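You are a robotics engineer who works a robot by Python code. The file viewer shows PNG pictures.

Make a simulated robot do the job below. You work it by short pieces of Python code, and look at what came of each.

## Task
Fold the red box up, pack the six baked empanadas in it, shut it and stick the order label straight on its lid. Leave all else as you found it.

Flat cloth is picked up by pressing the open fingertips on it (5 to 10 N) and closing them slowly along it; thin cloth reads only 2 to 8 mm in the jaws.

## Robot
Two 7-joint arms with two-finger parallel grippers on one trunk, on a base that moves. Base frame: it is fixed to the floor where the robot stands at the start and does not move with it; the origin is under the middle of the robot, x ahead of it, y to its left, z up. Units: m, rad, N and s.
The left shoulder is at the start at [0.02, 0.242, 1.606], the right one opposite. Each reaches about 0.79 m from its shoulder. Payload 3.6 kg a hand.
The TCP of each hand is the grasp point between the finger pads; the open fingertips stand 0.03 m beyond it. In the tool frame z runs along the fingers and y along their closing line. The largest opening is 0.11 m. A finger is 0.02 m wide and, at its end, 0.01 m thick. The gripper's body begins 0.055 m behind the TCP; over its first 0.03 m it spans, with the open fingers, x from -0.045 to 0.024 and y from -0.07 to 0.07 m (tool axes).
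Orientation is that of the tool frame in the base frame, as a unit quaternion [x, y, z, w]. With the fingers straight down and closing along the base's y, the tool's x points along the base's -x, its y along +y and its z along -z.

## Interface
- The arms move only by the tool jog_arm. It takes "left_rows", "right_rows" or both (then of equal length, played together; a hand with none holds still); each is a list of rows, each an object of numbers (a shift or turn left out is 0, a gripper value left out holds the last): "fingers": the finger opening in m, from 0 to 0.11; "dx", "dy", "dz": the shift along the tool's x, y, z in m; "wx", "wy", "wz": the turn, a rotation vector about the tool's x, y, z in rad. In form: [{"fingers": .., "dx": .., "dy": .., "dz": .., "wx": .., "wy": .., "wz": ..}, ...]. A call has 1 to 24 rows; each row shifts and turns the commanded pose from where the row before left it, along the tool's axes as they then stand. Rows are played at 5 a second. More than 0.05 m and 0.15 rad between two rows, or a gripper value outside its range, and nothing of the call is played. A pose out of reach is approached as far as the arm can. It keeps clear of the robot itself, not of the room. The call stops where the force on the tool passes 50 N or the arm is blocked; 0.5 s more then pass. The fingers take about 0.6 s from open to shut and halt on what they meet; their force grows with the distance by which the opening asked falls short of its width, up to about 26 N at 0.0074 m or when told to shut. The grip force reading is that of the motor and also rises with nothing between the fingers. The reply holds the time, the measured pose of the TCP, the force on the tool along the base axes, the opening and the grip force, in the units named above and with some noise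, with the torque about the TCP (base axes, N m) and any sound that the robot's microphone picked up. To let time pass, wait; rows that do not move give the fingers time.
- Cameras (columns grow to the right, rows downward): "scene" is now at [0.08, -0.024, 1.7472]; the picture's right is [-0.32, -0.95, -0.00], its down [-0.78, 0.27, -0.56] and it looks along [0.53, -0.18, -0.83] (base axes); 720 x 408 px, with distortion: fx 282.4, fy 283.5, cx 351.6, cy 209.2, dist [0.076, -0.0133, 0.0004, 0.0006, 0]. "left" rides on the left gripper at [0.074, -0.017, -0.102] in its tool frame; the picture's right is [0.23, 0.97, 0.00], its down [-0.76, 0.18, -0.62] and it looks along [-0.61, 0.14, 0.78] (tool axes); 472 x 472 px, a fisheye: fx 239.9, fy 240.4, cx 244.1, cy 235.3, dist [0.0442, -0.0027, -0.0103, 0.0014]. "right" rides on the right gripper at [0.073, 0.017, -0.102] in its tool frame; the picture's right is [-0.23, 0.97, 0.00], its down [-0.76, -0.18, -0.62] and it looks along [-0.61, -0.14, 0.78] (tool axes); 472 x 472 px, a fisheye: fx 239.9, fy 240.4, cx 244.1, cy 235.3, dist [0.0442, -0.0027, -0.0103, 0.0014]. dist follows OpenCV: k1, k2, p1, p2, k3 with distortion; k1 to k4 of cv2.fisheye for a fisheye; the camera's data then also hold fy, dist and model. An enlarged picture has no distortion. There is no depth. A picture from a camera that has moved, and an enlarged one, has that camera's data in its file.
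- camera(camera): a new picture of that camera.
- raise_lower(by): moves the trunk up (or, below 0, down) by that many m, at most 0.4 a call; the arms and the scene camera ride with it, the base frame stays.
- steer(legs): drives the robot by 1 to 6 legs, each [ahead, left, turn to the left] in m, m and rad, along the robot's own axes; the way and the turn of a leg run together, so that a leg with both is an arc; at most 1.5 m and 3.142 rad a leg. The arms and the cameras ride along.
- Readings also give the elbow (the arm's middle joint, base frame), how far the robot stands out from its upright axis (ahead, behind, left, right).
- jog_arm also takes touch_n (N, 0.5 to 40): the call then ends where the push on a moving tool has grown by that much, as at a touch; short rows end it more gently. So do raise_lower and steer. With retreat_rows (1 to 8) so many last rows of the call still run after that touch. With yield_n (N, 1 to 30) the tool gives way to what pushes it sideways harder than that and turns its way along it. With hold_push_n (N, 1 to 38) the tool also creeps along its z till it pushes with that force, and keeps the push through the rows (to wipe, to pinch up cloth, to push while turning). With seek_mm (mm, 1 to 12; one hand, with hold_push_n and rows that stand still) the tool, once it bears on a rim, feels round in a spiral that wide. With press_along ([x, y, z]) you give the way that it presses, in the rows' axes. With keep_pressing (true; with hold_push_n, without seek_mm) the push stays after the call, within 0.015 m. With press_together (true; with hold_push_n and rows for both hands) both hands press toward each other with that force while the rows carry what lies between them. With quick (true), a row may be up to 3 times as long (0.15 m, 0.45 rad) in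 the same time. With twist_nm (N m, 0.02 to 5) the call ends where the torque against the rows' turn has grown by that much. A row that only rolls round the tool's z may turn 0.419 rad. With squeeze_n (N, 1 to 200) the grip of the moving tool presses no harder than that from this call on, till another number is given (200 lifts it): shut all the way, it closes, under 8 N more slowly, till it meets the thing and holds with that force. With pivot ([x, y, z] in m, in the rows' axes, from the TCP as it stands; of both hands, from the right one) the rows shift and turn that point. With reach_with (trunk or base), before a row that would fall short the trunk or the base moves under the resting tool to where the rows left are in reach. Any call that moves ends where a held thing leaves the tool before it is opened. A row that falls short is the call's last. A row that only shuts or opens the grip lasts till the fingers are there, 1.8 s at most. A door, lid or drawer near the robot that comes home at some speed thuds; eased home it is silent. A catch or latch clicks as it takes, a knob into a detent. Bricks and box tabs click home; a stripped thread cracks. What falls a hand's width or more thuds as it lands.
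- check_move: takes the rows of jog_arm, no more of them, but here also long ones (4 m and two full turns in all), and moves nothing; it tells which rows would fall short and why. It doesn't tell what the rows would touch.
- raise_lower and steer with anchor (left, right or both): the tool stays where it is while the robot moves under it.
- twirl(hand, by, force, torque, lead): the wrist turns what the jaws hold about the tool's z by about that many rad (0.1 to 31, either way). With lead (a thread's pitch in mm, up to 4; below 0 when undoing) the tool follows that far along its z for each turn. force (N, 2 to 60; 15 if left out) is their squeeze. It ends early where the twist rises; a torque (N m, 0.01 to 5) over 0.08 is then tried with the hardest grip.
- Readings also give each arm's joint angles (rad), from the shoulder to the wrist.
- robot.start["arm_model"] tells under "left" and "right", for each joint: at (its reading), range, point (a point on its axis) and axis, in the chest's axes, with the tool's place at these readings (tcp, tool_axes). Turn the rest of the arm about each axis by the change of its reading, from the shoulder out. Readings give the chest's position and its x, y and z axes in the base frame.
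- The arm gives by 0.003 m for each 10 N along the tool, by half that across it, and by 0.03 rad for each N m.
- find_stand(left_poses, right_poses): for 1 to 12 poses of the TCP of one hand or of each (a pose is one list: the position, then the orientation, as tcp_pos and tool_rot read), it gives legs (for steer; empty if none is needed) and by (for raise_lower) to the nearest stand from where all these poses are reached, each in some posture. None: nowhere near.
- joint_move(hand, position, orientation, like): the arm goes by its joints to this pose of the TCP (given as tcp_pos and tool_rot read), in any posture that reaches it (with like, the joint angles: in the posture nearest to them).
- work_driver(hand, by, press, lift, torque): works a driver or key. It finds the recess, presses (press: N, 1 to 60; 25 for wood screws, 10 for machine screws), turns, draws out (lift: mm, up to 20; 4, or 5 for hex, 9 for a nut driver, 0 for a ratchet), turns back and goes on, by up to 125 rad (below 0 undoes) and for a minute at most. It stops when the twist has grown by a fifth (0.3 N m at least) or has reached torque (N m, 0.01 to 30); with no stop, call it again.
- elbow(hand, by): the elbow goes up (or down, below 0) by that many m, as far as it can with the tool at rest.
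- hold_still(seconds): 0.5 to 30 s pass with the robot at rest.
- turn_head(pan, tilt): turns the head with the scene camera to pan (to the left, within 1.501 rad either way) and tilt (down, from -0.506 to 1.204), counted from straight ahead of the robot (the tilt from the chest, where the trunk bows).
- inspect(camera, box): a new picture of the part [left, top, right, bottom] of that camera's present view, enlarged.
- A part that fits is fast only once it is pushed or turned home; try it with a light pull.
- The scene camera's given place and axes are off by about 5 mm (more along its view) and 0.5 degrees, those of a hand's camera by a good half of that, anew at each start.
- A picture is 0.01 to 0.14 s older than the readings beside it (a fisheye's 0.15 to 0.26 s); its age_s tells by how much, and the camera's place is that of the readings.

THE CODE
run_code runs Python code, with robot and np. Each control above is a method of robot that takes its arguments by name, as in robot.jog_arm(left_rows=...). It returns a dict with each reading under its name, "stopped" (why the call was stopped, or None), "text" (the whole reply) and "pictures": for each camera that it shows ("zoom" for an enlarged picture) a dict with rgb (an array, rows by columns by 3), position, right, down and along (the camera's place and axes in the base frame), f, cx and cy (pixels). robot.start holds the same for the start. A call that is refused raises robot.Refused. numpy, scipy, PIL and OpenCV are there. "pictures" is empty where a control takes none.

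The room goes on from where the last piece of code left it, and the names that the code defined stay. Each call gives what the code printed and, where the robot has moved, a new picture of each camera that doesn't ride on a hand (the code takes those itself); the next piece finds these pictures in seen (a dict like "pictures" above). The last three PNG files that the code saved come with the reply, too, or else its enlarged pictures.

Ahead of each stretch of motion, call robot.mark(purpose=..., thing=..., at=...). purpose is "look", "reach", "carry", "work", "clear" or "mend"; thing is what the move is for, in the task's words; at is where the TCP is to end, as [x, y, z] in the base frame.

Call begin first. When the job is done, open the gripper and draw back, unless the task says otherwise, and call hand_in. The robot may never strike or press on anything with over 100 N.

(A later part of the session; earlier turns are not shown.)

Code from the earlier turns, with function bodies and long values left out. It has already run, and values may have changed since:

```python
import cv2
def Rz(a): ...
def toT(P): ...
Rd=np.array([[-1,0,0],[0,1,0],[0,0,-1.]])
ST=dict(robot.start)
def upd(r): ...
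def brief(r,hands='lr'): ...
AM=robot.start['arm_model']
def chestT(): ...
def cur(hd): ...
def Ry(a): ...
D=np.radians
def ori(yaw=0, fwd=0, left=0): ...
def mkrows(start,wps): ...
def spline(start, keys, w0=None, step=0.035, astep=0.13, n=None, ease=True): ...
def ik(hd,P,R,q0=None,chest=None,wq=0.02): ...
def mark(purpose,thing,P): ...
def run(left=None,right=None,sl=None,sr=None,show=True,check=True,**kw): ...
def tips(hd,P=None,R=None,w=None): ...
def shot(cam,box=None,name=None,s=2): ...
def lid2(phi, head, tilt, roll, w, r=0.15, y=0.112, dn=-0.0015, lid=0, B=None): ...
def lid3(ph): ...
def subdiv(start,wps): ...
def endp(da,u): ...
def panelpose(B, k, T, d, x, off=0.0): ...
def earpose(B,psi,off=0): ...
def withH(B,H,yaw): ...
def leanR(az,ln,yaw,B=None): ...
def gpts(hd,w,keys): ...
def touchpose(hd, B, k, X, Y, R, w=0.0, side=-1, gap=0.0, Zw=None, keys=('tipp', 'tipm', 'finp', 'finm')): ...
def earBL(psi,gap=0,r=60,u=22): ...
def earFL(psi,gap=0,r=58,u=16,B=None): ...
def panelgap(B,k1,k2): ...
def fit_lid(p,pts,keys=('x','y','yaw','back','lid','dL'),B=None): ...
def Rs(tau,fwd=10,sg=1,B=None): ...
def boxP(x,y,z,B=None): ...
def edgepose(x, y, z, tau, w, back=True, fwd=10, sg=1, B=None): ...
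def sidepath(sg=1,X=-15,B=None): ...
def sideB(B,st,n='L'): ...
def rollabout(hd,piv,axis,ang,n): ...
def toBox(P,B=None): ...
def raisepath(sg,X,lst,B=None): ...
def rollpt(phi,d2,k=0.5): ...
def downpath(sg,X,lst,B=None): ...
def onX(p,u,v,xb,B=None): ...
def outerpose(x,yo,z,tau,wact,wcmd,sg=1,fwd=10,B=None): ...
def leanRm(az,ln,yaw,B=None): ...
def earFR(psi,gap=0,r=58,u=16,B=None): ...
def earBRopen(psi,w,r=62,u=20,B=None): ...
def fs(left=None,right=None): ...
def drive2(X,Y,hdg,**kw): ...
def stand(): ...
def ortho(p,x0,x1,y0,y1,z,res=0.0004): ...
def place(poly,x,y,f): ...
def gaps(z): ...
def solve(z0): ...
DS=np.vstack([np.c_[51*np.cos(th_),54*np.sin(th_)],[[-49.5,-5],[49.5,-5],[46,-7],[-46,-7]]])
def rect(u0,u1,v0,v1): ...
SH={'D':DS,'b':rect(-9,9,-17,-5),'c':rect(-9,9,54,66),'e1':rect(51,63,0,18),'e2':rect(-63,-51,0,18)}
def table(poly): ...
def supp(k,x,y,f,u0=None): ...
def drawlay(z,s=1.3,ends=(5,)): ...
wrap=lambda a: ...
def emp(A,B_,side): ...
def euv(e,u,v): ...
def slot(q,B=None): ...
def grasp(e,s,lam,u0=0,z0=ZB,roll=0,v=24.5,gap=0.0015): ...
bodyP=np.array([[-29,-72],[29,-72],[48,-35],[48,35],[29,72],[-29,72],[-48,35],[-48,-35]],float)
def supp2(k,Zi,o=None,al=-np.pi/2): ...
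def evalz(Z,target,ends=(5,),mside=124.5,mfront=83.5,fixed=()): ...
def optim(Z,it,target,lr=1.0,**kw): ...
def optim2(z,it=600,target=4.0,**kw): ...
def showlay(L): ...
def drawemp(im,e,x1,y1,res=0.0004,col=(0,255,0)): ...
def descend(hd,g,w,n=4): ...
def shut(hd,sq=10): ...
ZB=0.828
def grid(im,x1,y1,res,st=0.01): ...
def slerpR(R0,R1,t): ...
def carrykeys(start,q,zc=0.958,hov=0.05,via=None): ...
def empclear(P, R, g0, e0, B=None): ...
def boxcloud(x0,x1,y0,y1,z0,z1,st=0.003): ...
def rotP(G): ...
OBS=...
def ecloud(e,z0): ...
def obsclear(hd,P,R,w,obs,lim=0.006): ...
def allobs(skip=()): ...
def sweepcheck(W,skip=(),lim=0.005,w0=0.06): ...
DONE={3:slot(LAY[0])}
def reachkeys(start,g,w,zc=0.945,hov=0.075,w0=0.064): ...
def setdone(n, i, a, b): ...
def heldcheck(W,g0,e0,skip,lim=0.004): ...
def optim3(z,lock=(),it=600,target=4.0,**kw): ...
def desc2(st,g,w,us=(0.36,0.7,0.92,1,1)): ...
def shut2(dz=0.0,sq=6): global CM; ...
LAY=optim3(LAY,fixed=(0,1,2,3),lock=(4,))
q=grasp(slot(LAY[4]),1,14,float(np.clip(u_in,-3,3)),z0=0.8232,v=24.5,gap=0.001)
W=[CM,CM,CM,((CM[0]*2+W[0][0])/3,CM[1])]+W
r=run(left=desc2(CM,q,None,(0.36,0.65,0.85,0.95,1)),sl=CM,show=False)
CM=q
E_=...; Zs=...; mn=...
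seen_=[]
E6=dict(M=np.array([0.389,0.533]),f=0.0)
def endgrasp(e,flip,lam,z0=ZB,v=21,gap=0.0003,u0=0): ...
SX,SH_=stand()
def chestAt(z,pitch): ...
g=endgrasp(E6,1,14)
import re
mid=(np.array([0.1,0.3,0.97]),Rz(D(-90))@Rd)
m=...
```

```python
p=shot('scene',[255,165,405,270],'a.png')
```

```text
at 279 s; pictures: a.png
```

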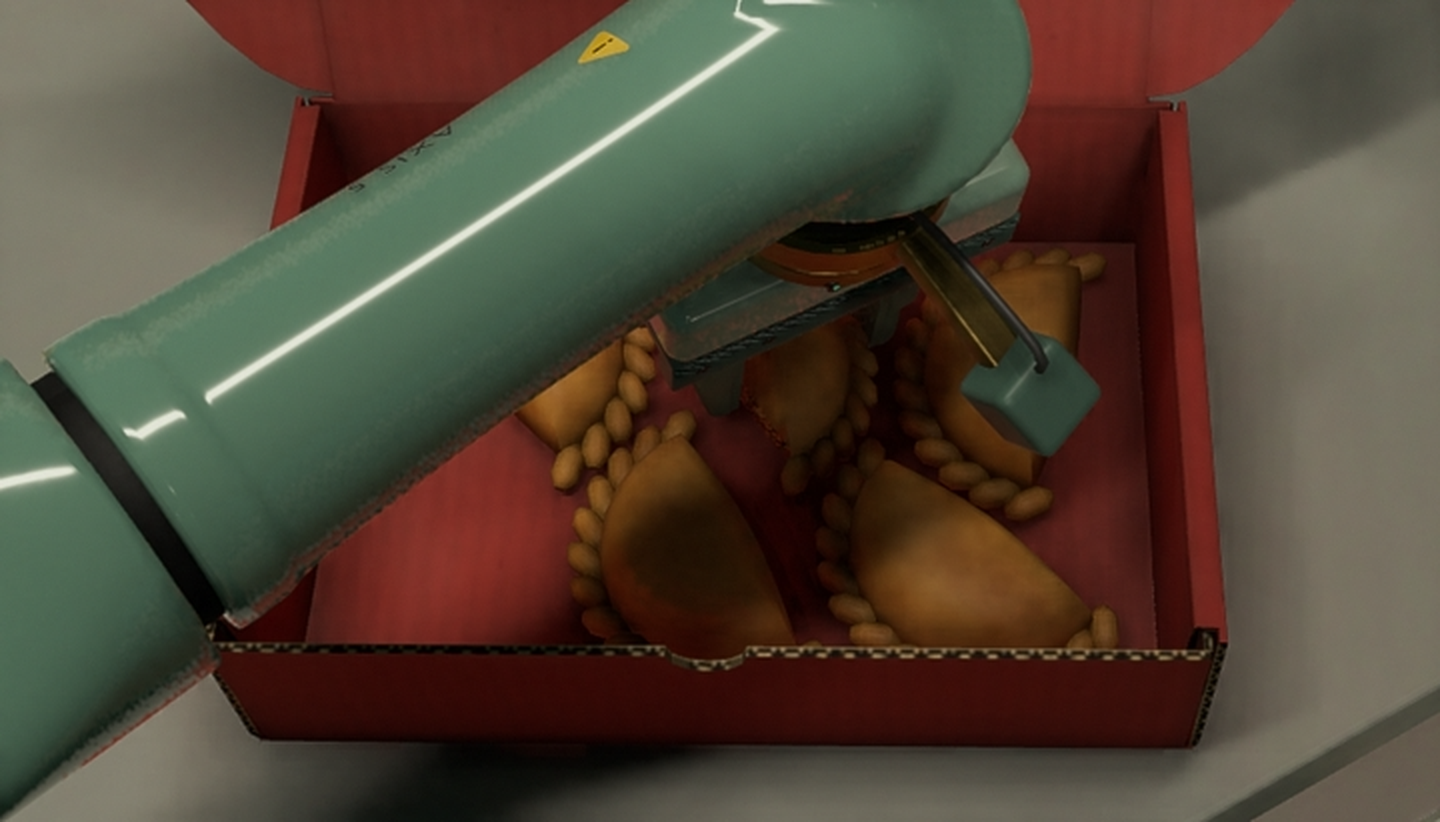

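```python
p0=shot('scene',None,'a.png')
p1=shot('scene',[60,150,215,255],'b.png')
print(OBS.keys()); print(ST['trunk travel left (down, up)'],ST['chest position'],ST['chest axes'],ST['left_joint angles'],ST['right_joint angles'])
```

```text
dict_keys(['printer', 'label', 'bar'])
[-0.406, 0.357] [0.212, -0.0323, 1.2924] [[0.7736, -0.6298, -0.0697], [0.6313, 0.7755, 0.0], [0.0541, -0.044, 0.9976]] [0.771, 0.016, -0.988, 1.152, 0.929, -1.847, 1.943] [0.649, 0.766, -0.745, 2.07, 1.634, -2.203, 1.676]
at 279 s; pictures: a.png, b.png
```

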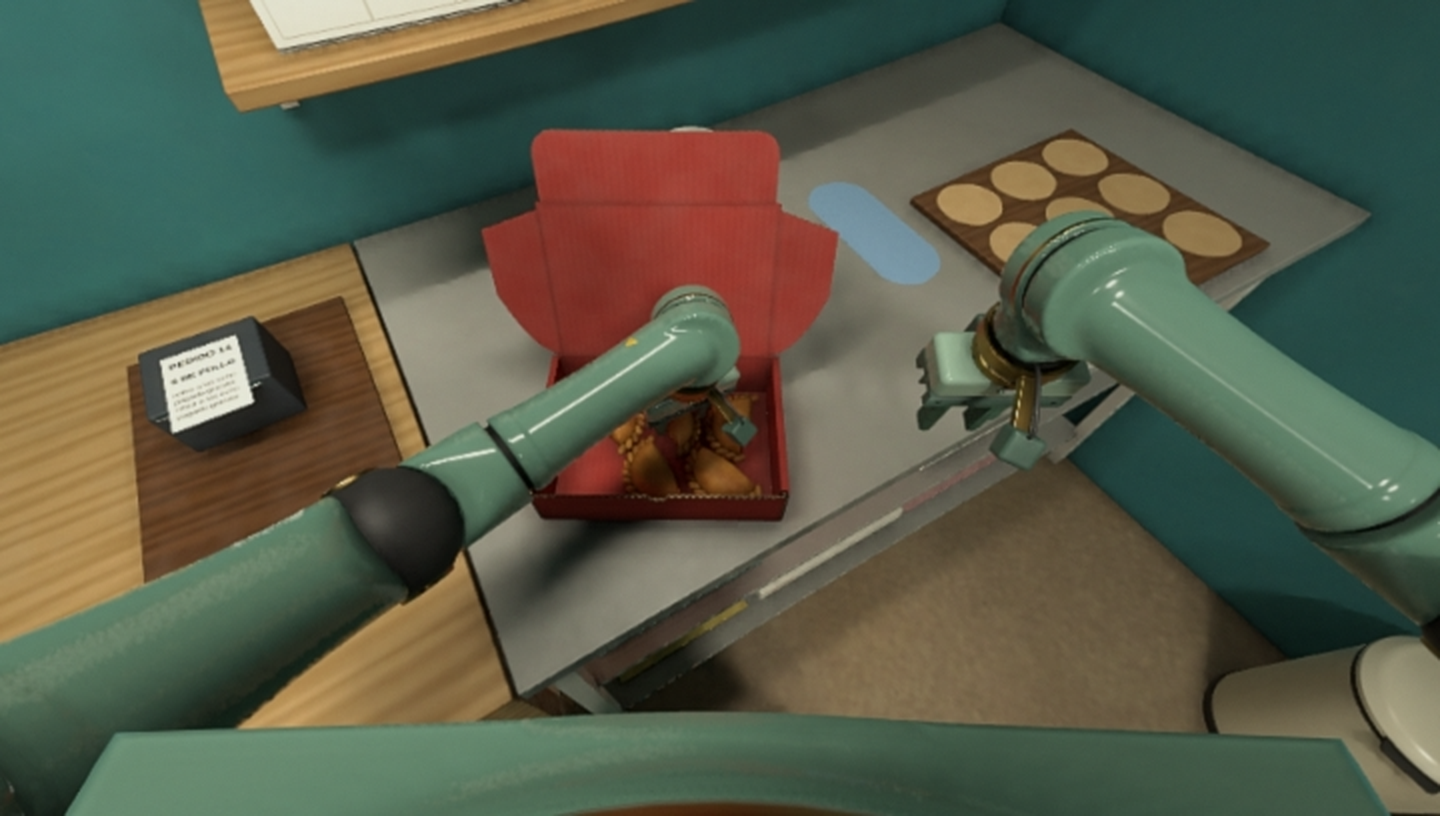

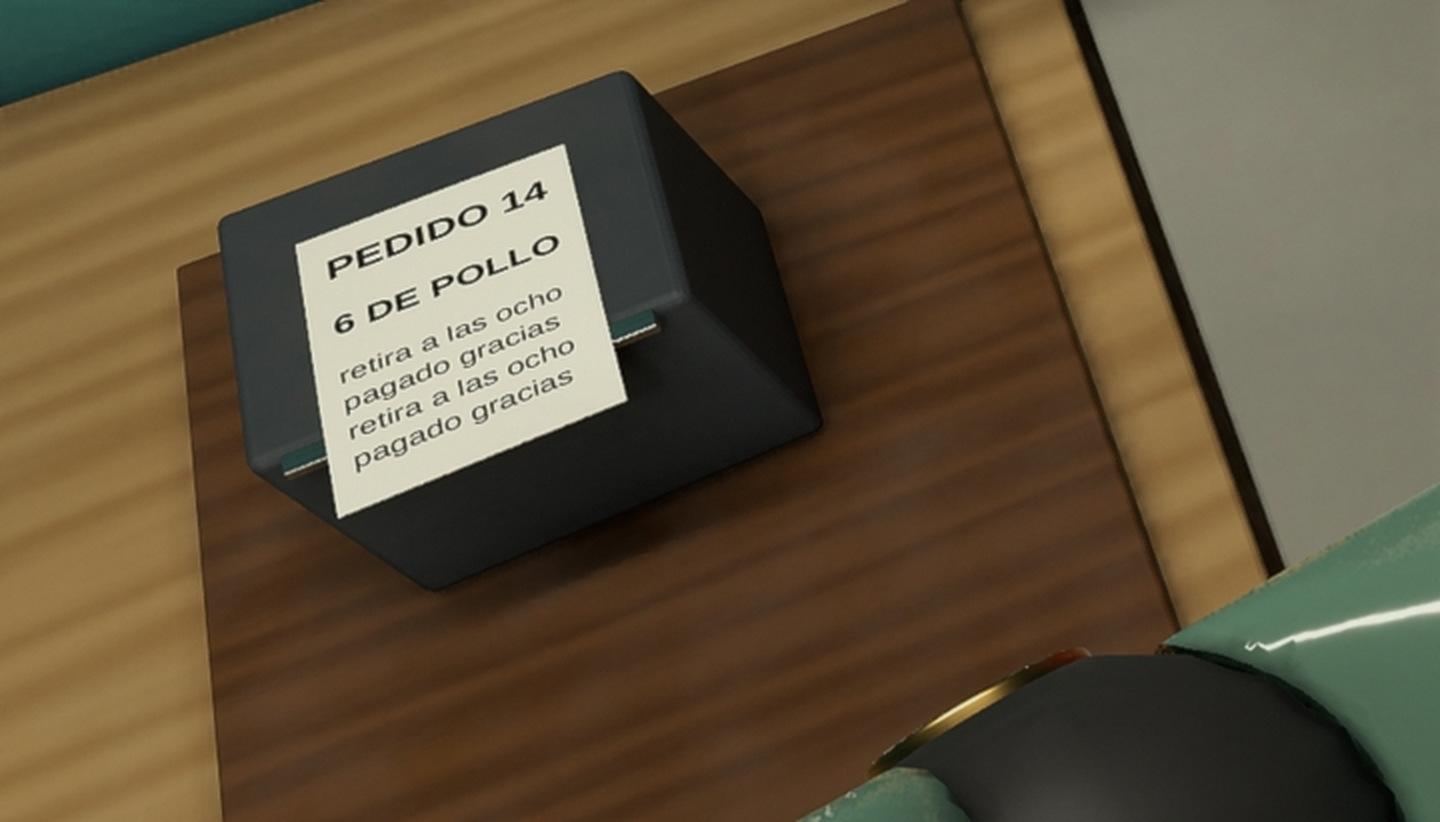

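```python
g6=endgrasp(E6,1,14);print(g6)
hov6=(g6[0]-g6[1][:,2]*0.085,g6[1])
print(hov6[0])
fs(left=[g6,hov6])
for lam in (8,14,20,25):
    g=endgrasp(E6,1,lam);print(lam,g[0],obsclear('left',g[0],g[1],0.11,OBS,0.012)); 
    r=robot.check_move(left_rows=mkrows(cur('left'),[((0.1,0.25,0.97),ori(-60,10)),((0.25,0.42,0.97),Ry(-D(20))@Rz(-D(130))@Rd),(g[0]-g[1][:,2]*0.085,g[1]),g]));print(r['text'])
print(SX,SH_)
print(AM['left']['range'])
```

```text
(array([0.4027, 0.533 , 0.8598]), array([[ 0.9703, -0.    ,  0.2419],
       [-0.    , -1.    ,  0.    ],
       [ 0.2419, -0.    , -0.9703]]))
[0.3822 0.533  0.9423]
legs: [[-0.075, 0.15, 0.0], [0.0, 0.0, -0.262]] | by: -0.3
8 [0.4058 0.533  0.8594] [(10.7, 'body', 'printer')]
left hand would fall short: row 3, 4 (row 3: the arm is stretched; short by 0.062 m and 0.297 rad; the last pose is in reach with the trunk moved by -0.25 m; with reach_with the robot looks for a place from which the rows are in reach)
14 [0.4027 0.533  0.8598] [(5.9, 'pack', 'label'), (6.9, 'body', 'printer'), (7.4, 'pack', 'printer'), (10.7, 'carp', 'printer'), (11.9, 'finp', 'printer')]
left hand would fall short: row 3, 4 (row 3: the arm is stretched; short by 0.038 m and 0.175 rad; the last pose is in reach with the trunk moved by -0.3 m; with reach_with the robot looks for a place from which the rows are in reach)
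20 [0.3997 0.533  0.8599] [(-0.5, 'pack', 'label'), (0.9, 'pack', 'printer'), (2.3, 'body', 'printer'), (3.1, 'carp', 'printer'), (5.4, 'finp', 'printer'), (7.5, 'body', 'label')]
left hand would fall short: row 3, 4 (row 3: the arm is stretched; short by 0.01 m and 0.052 rad; the last pose is in reach with the trunk moved by -0.25 m; with reach_with the robot looks for a place from which the rows are in reach)
25 [0.3973 0.533  0.8597] [(-5.0, 'pack', 'label'), (-3.9, 'pack', 'printer'), (-3.2, 'carp', 'printer'), (-1.6, 'body', 'printer'), (0.1, 'body', 'label'), (0.8, 'finp', 'printer')]
left hand would fall short: row 4 (row 4: the arm is stretched; short by 0.068 m and 0.0 rad; the last pose is in reach with the trunk moved by -0.2 m; with reach_with the robot looks for a place from which the rows are in reach)
[-0.4356  0.2747] -29.822453236559355
[[-1.15192, 2.96706], [-0.40143, 2.56563], [-2.56563, 2.56563], [0.03491, 2.51327], [-2.86234, 2.86234], [-2.86234, 2.86234], [-3.00197, 3.00197]]
at 279 s; pictures: scene
```

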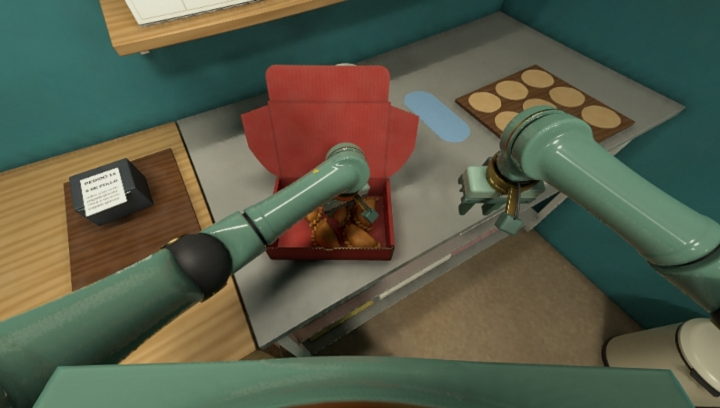

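```python
print(ST['stands out'])
def Rg(lam,gam,az=0): return Rz(D(az))@Ry(-D(lam))@Rz(D(gam))@Rd
up=-CM[1][:,2]
W0=[(CM[0],CM[1],0.059),(CM[0],CM[1],0.059)]
for end in [((0.27,0.47,0.975),Rg(22,-160)),((0.29,0.49,0.975),Rg(22,-170)),((0.30,0.50,0.975),Rg(22,-180+1e-3))]:
    keys=[(CM[0]+up*0.05,CM[1],0.059),(CM[0]+up*0.10+[0,0.008,0],Rg(14,-6),0.059),((0.03,0.21,0.975),Rg(15,-50),0.075),((0.14,0.37,0.98),Rg(18,-105),0.095),(end[0],end[1],0.11)]
    W=spline(CM,keys,w0=0.059,step=0.04,astep=0.135)
    print(len(W));sweepcheck(W[2:],skip=(5,),lim=0.008)
    rows=mkrows(CM,W)
    # coarse check
    r=robot.check_move(left_rows=mkrows(CM,W[1::2]+[W[-1]]));print(r['text'])
    q=None
    for w_ in W:
        q,e,el=ik('left',w_[0],w_[1],q)
    print(q,e,el)
```

```text
[0.535, 0.303, 0.308, 0.52]
26
every row is in reach
[ 0.5908  0.9453 -0.3924  1.3937  1.2689 -1.616  -1.6984] 3.06781903031533e-06 [-0.0531  0.6121  1.1383]
27
every row is in reach
[ 0.6443  0.9392 -0.3967  1.2697  1.2693 -1.5685 -1.9886] 3.606509226777306e-06 [-0.046   0.6066  1.1435]
29
every row is in reach
[ 0.6784  0.9352 -0.4061  1.2007  1.27   -1.5426 -2.2233] 3.6179942059281134e-06 [-0.0417  0.603   1.1469]
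at 279 s; pictures: scene
```

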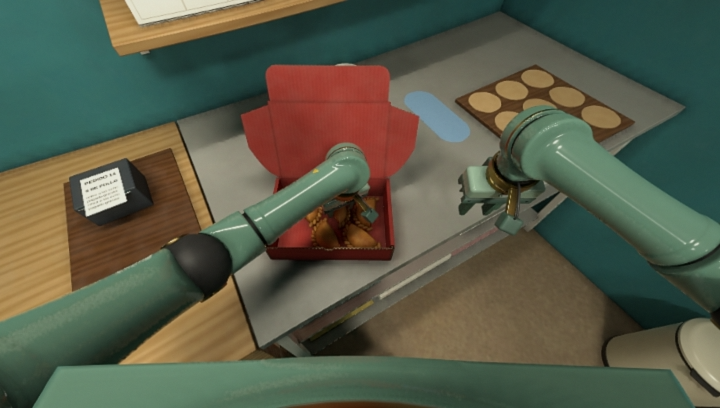

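```python
up=-CM[1][:,2]
W1=[(CM[0],CM[1],0.059),(CM[0],CM[1],0.059),(CM[0]+up*0.012,CM[1],0.059),(CM[0]+up*0.04,CM[1],0.059),(CM[0]+up*0.075,Rg(14,-3),0.059),(CM[0]+up*0.102+[0,0.008,0],Rg(14,-9),0.059)]
st=(W1[-1][0],W1[-1][1])
end=(np.array([0.335,0.525,0.972]),Rg(22,-180+1e-3))
W2=spline(st,[((0.03,0.21,0.975),Rg(15,-58),0.075),((0.15,0.38,0.98),Rg(18,-115),0.095),(end[0],end[1],0.11)],w0=0.059,step=0.045,astep=0.14)
print(len(W2));sweepcheck(W2,skip=(5,),lim=0.012)
print(robot.check_move(left_rows=mkrows(CM,W1[3:4]+W1[-1:]+W2[1::2]+[W2[-1]]))['text'])
mark('clear','empanada',W1[-1][0])
r=run(left=W1,sl=CM);CM=st
if not r['stopped']:
    mark('reach','empanada',g6[0])
    r=run(left=W2,sl=CM);CM=end
pL=shot('left',None,'a.png')
pT=shot('scene',[255,165,405,270],'b.png')
```

```text
24
every row is in reach
t=280.7 stopped=None
left P=[-0.0104  0.061   0.9544] z=[ 0.236 -0.001 -0.972] y=[0.15  0.988 0.035] F=[ 0.3  0.8 -0.6] T=[-0.03 -0.   -0.01] w=0.0591 g=0.0
right P=[-0.1961 -0.1396  0.9847] z=[ 0.145 -0.08  -0.986] y=[0.503 0.864 0.004] F=[0.5 0.4 0.5] T=[0.03 0.01 0.  ] w=0.0342 g=0.0
left joints allow a turn about the tool's z of: [5.236, -1.047]
t=286.0 stopped=None
left P=[0.333  0.5261 0.9692] z=[ 0.372  0.    -0.928] y=[-0.002 -1.    -0.001] F=[-0.3  0.5 -1. ] T=[ 0.04  0.02 -0.01] w=0.1080 g=0.1
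right P=[-0.1962 -0.1397  0.9847] z=[ 0.145 -0.081 -0.986] y=[0.503 0.864 0.003] F=[0.2 0.4 0.7] T=[0.03 0.02 0.03] w=0.0342 g=0.1
left joints allow a turn about the tool's z of: [0.524, -6.283]
at 286 s; pictures: scene, a.png, b.png
```

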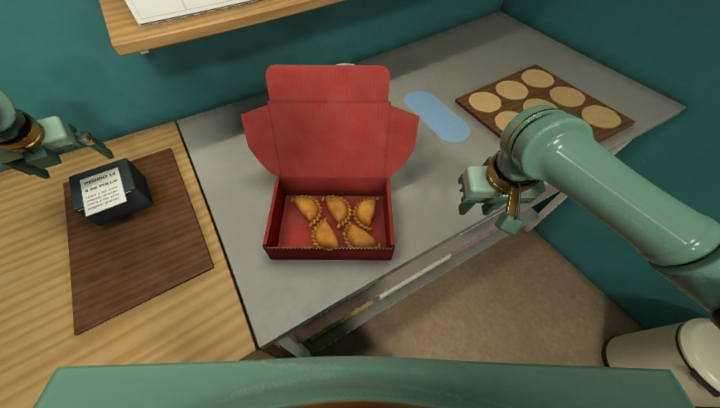

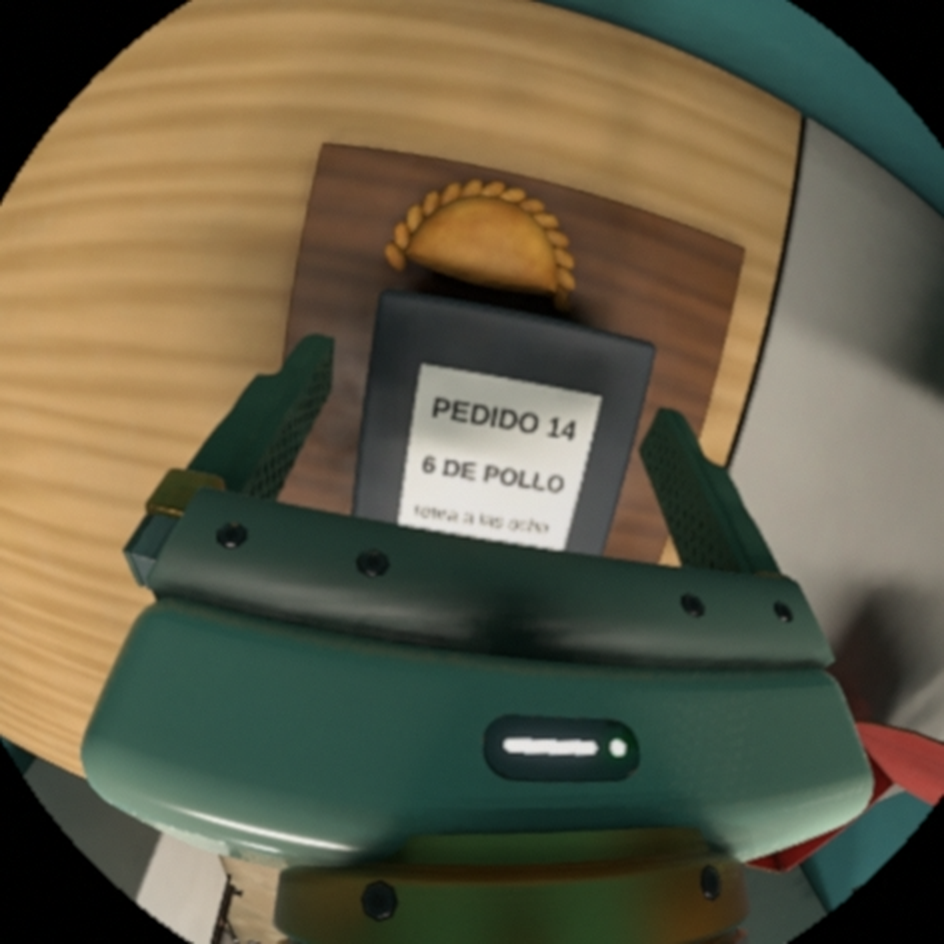

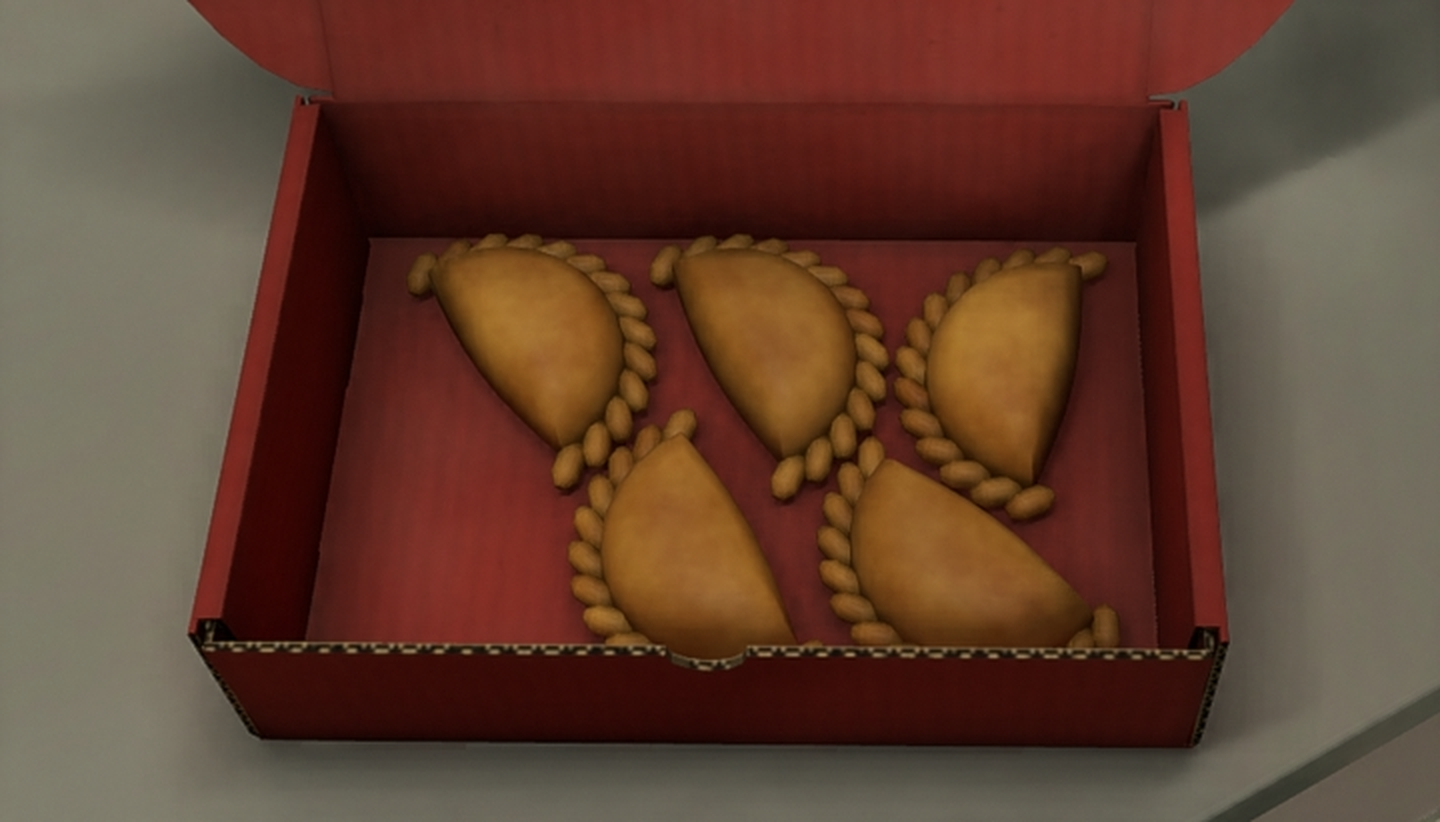

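```python
from PIL import Image
pLz=shot('left',[150,60,340,250],'c.png')
im=ortho(pLz,0.35,0.47,0.455,0.615,ZB+0.006,res=0.0002).copy()
grid(im,0.47,0.615,0.0002);drawemp(im,E6,0.47,0.615,res=0.0002)
Image.fromarray(im).save('a.png')
im=ortho(pT,-0.17,0.15,-0.09,0.27,0.8295).copy()
for n,e in DONE.items(): drawemp(im,e,0.15,0.27)
drawemp(im,slot(LAY[5]),0.15,0.27,col=(255,255,0))
q=np.array([boxP(x,y,0)[:2] for x,y in ((-89,-130),(-89,130),(89,130),(89,-130))]);cv2.polylines(im,[np.round(np.c_[(0.27-q[:,1])/0.0004,(0.15-q[:,0])/0.0004]).astype(np.int32)],True,(0,255,255),1)
Image.fromarray(im).save('b.png')
print(ST['stands out'],ST['left_joint angles'],ST['chest position'])
print(DS)
```

```text
[0.591, 0.303, 0.672, 0.52] [0.834, 0.888, -0.459, 0.913, 1.253, -1.447, -2.443] [0.2122, -0.0329, 1.2913]
[[ 51.       0.    ]
 [ 50.7206   5.6445]
 [ 49.8855  11.2272]
 [ 48.5039  16.6869]
 [ 46.5908  21.9638]
 [ 44.1673  27.    ]
 [ 41.2599  31.7404]
 [ 37.9004  36.1331]
 [ 34.1257  40.1298]
 [ 29.977   43.6869]
 [ 25.5     46.7654]
 [ 20.7436  49.3315]
 [ 15.7599  51.3571]
 [ 10.6035  52.82  ]
 [  5.331   53.7042]
 [  0.      54.    ]
 [ -5.331   53.7042]
 [-10.6035  52.82  ]
 [-15.7599  51.3571]
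 [-20.7436  49.3315]
 [-25.5     46.7654]
 [-29.977   43.6869]
 [-34.1257  40.1298]
 [-37.9004  36.1331]
 [-41.2599  31.7404]
 [-44.1673  27.    ]
 [-46.5908  21.9638]
 [-48.5039  16.6869]
 [-49.8855  11.2272]
 [-50.7206   5.6445]
 [-51.       0.    ]
 [-49.5     -5.    ]
 [ 49.5     -5.    ]
 [ 46.      -7.    ]
 [-46.      -7.    ]]
at 286 s; pictures: c.png, a.png, b.png
```

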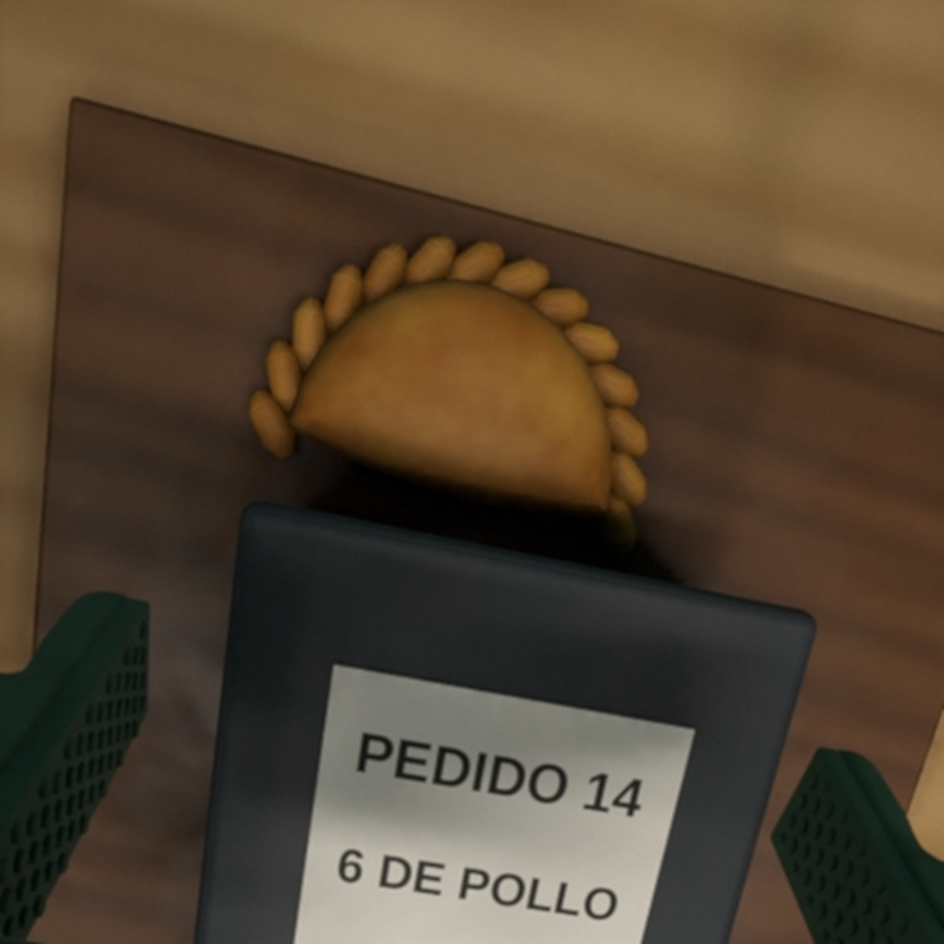

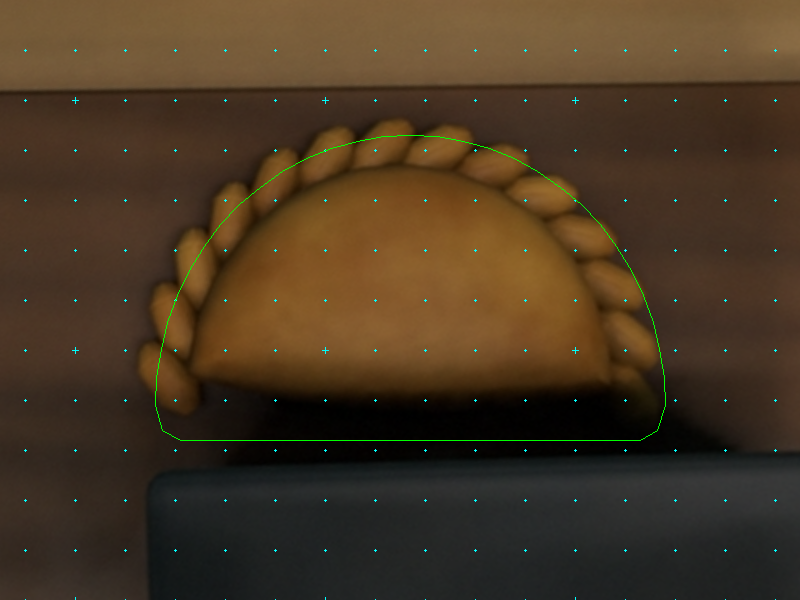

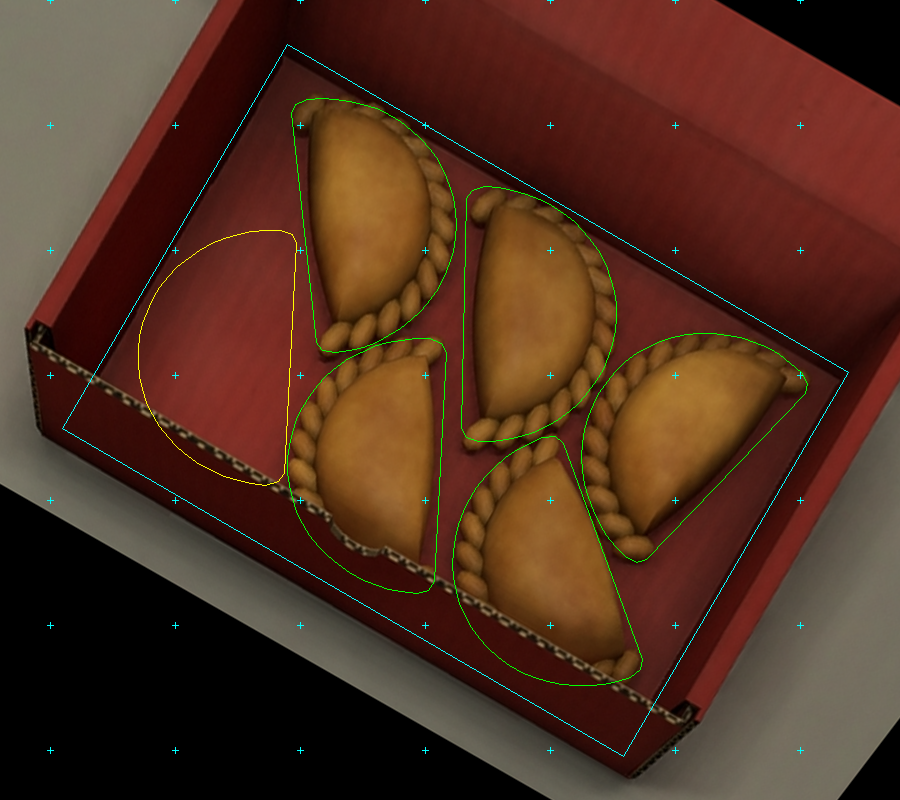

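```python
E6={'M':np.array([0.3915,0.535]),'f':-1.0}
g6=endgrasp(E6,1,14)
mark('reach','empanada',g6[0])
r=upd(robot.raise_lower(by=-0.27,anchor='both'));brief(r)
print(ST['chest position'],ST['chest axes'],ST['left_joint angles'],ST['right_joint angles'],toT(ST['left_elbow']),toT(ST['right_elbow']),ST['trunk travel left (down, up)'],stand())
for lam in (10,12,14,16):
    g=endgrasp(E6,1,lam)
    print(lam,robot.check_move(left_rows=mkrows(cur('left'),[(g[0]-g[1][:,2]*0.085,g[1]),(g[0]-g[1][:,2]*0.04,g[1]),g]))['text'])
```

```text
t=290.7 stopped=None
left P=[0.3331 0.5257 0.9696] z=[ 0.374  0.003 -0.927] y=[-0.    -1.    -0.003] F=[-0.7  0.8  0.7] T=[ 0.   -0.01 -0.02] w=0.1080 g=0.0
right P=[-0.1958 -0.1396  0.9847] z=[ 0.147 -0.082 -0.986] y=[0.503 0.864 0.003] F=[ 0.8 -0.1  0.3] T=[-0.02 -0.01  0.  ] w=0.0342 g=0.1
[0.2836, -0.0913, 1.0258] [[0.7325, -0.5964, -0.3283], [0.6314, 0.7755, -0.0001], [0.2547, -0.2072, 0.9446]] [1.349, 1.25, -0.356, 1.424, 1.946, -2.36, -1.859] [2.011, 1.007, -1.051, 2.335, 2.859, -2.487, 2.36] [0.0364 0.6108 0.9846] [-0.4042 -0.3182  1.0541] [-0.136, 0.627] (array([-0.4356,  0.2747]), np.float64(-29.937044795585518))
10 every row is in reach
12 every row is in reach
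14 every row is in reach
16 every row is in reach
at 291 s; pictures: scene
```

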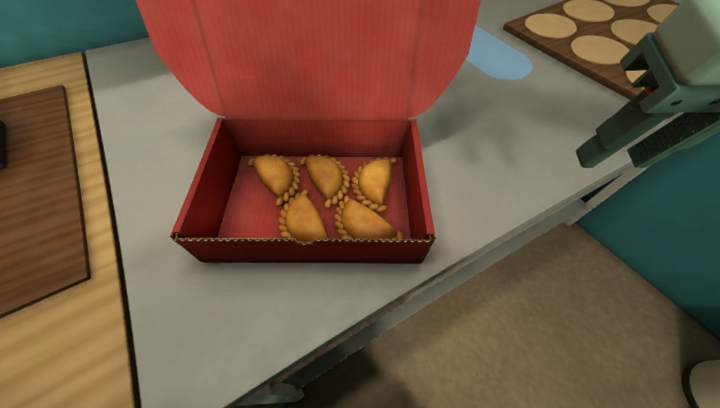

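```python
g6=endgrasp(E6,1,11);ug=-g6[1][:,2]
W=spline(CM,[((0.372,0.532,0.958),Rg(14,-180.5)),(g6[0]+ug*0.072,g6[1]),(g6[0]+ug*0.045,g6[1])],step=0.025)
W=[(a,b,0.11) for a,b,_ in W];print(len(W))
sweepcheck(W+[g6],skip=(5,6),lim=0.012,w0=0.11)
q=None
for w_ in W+[g6]:
    q,e,el=ik('left',w_[0],w_[1],q)
print(q,e,el)
r=run(left=W,sl=CM);CM=W[-1][:2]
pL=shot('left',None,'a.png')
im=ortho(pL,0.35,0.47,0.455,0.615,ZB+0.006,res=0.0002).copy()
grid(im,0.47,0.615,0.0002);drawemp(im,E6,0.47,0.615,res=0.0002)
Image.fromarray(im).save('b.png')
print(toT(ST['left_elbow']))
```

```text
5
  near [0.4068 0.5347 0.8597] [(8.9, 'body', 'printer'), (9.5, 'pack', 'label'), (10.4, 'pack', 'printer')]
[ 1.566   0.9392 -0.4942  0.6991  1.4994 -2.0786 -2.4113] 1.2562595257239839e-05 [0.0892 0.5268 0.9786]
t=292.1 stopped=None
left P=[0.3966 0.5351 0.9036] z=[ 0.192 -0.004 -0.981] y=[-0.017 -1.     0.001] F=[ 0.2 -0.1  0.4] T=[ 0.01 -0.03  0.01] w=0.1080 g=0.1
right P=[-0.196  -0.1396  0.9846] z=[ 0.147 -0.082 -0.986] y=[0.503 0.864 0.003] F=[-0.5 -0.1  0.9] T=[ 0.   -0.02  0.01] w=0.0342 g=0.1
left joints allow a turn about the tool's z of: [0.698, -5.236]
[0.0884 0.5303 0.9876]
at 292 s; pictures: scene, a.png, b.png
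```

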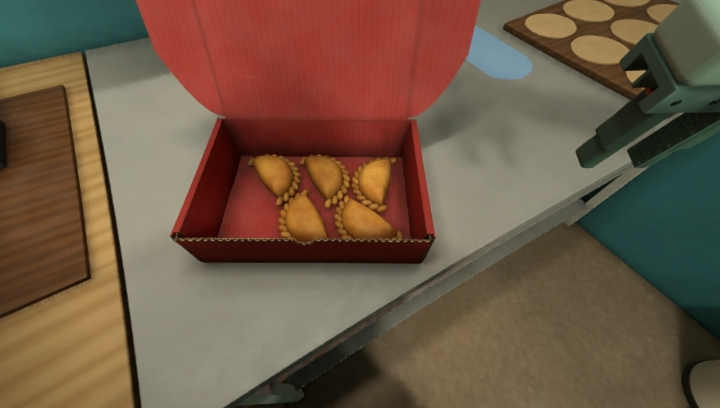

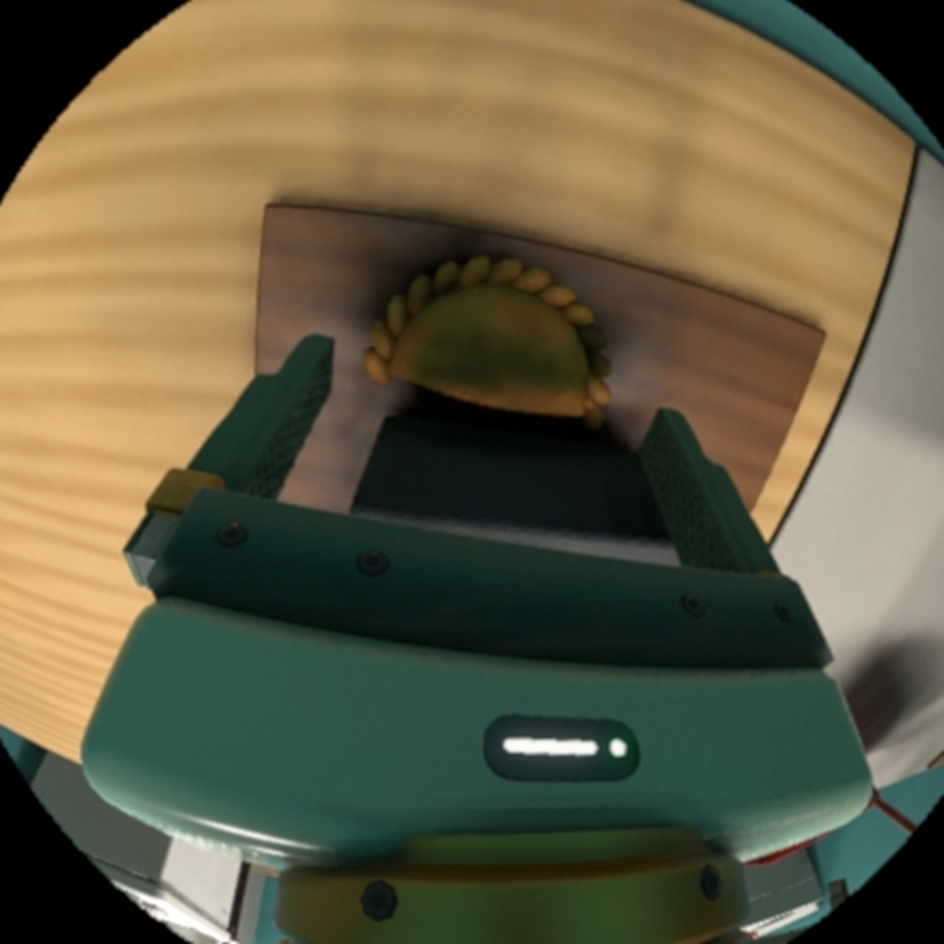

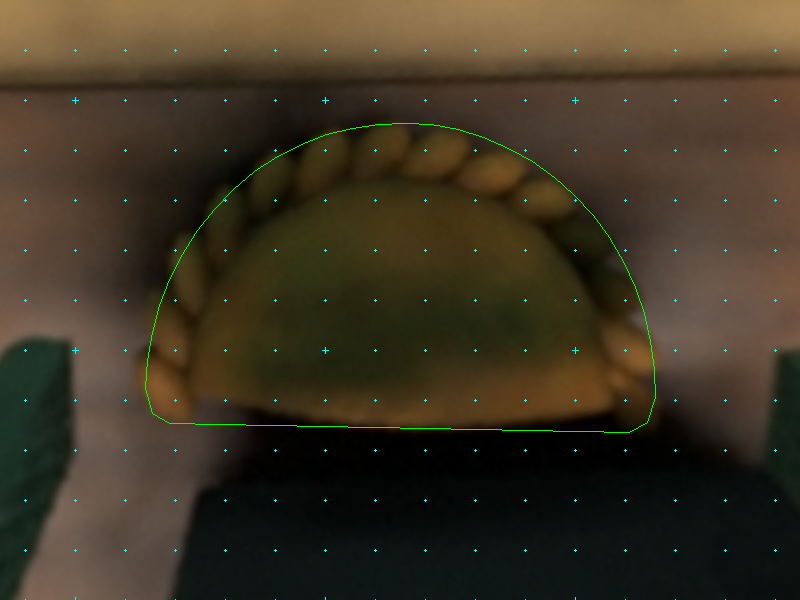

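```python
E6={'M':np.array([0.3915,0.5353]),'f':-1.0}
g6=endgrasp(E6,1,11,v=21.5,gap=0.0005)
off=np.array([0.0012,-0.0004,0.0])   # readings lag the aim by this much here
g6c=(g6[0]+off,g6[1])
W=desc2(CM,g6c,0.11,us=(0.36,0.7,0.92,1,1))
r=run(left=W,sl=CM);CM=g6c
print(g6[0],tips('left'))
pL=shot('left',None,'a.png')
```

```text
t=293.2 stopped=None
left P=[0.4059 0.5357 0.8594] z=[ 0.192 -0.002 -0.981] y=[-0.015 -1.    -0.001] F=[0.5 1.5 3.1] T=[-0.03  0.01 -0.06] w=0.1079 g=0.0
right P=[-0.1961 -0.1398  0.9845] z=[ 0.147 -0.082 -0.986] y=[0.503 0.864 0.003] F=[ 0.5 -0.2 -0.2] T=[0.02 0.02 0.01] w=0.0342 g=0.1
left joints allow a turn about the tool's z of: [0.524, -5.411]
[0.4073 0.535  0.8599] [array([0.4108, 0.4817, 0.8299]), array([0.4124, 0.5896, 0.83  ])]
at 293 s; pictures: scene, a.png
```

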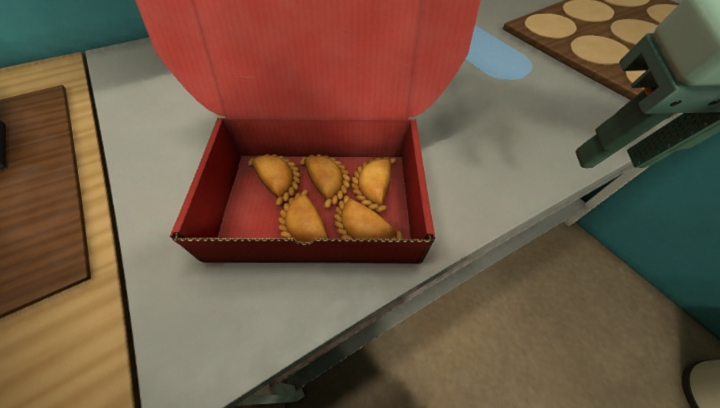

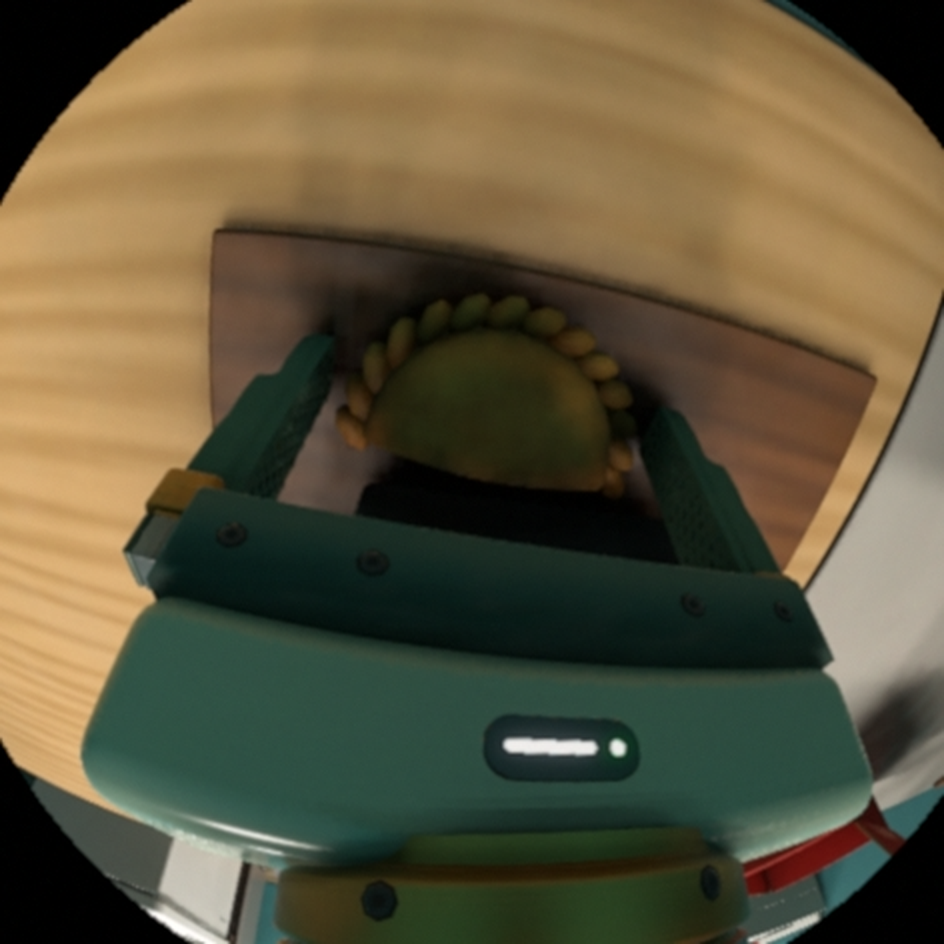

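```python
r=shut2(dz=0.0006,sq=6)
pL=shot('left',None,'a.png')
```

```text
t=295.1 stopped=None
left P=[0.406  0.536  0.8595] z=[ 0.188 -0.002 -0.982] y=[-0.014 -1.    -0.001] F=[-0.3 -1.1  2. ] T=[0.13 0.04 0.  ] w=0.0911 g=4.1
left joints allow a turn about the tool's z of: [0.524, -5.411]
at 295 s; pictures: scene, a.png
```

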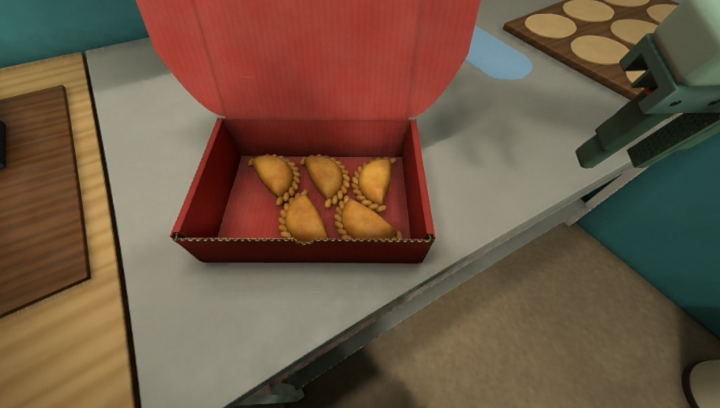

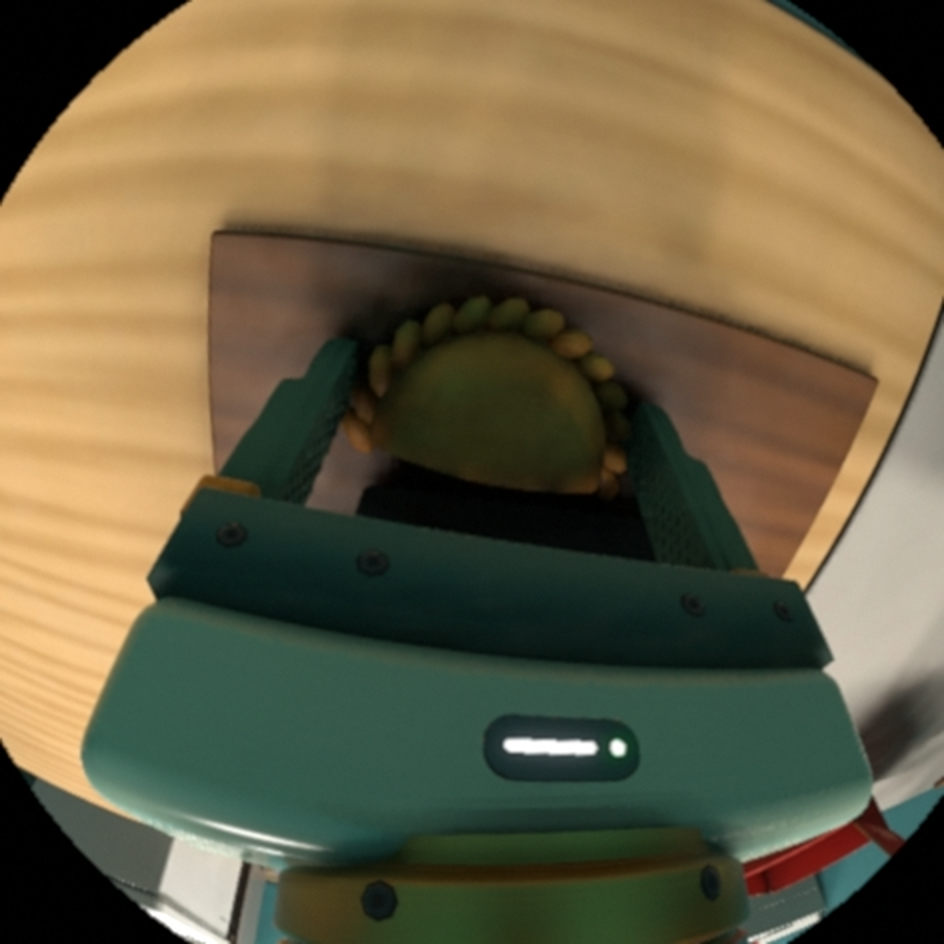

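```python
ug=-CM[1][:,2]
W=[(CM[0],CM[1]),(CM[0],CM[1]),(CM[0]+[0,0,0.004],CM[1]),(CM[0]+[0,-0.001,0.013],CM[1]),(CM[0]+[0,-0.004,0.024],CM[1])]
mark('carry','empanada',np.r_[boxP(-32,94,0)[:2],0.855])
r=run(left=W,sl=CM);CM=W[-1]
pL=shot('left',None,'a.png')
pS=shot('scene',[165,110,445,270],'b.png')
```

```text
t=296.5 stopped=None
left P=[0.4073 0.5313 0.8829] z=[ 0.186 -0.002 -0.983] y=[-0.014 -1.    -0.   ] F=[-0.6 -0.4 -0.2] T=[0.01 0.01 0.05] w=0.0848 g=4.7
right P=[-0.1962 -0.1407  0.9844] z=[ 0.145 -0.081 -0.986] y=[0.503 0.864 0.003] F=[-0.1 -0.3 -0.2] T=[0.02 0.02 0.01] w=0.0342 g=0.0
left joints allow a turn about the tool's z of: [0.524, -5.411]
at 296 s; pictures: scene, a.png, b.png
```

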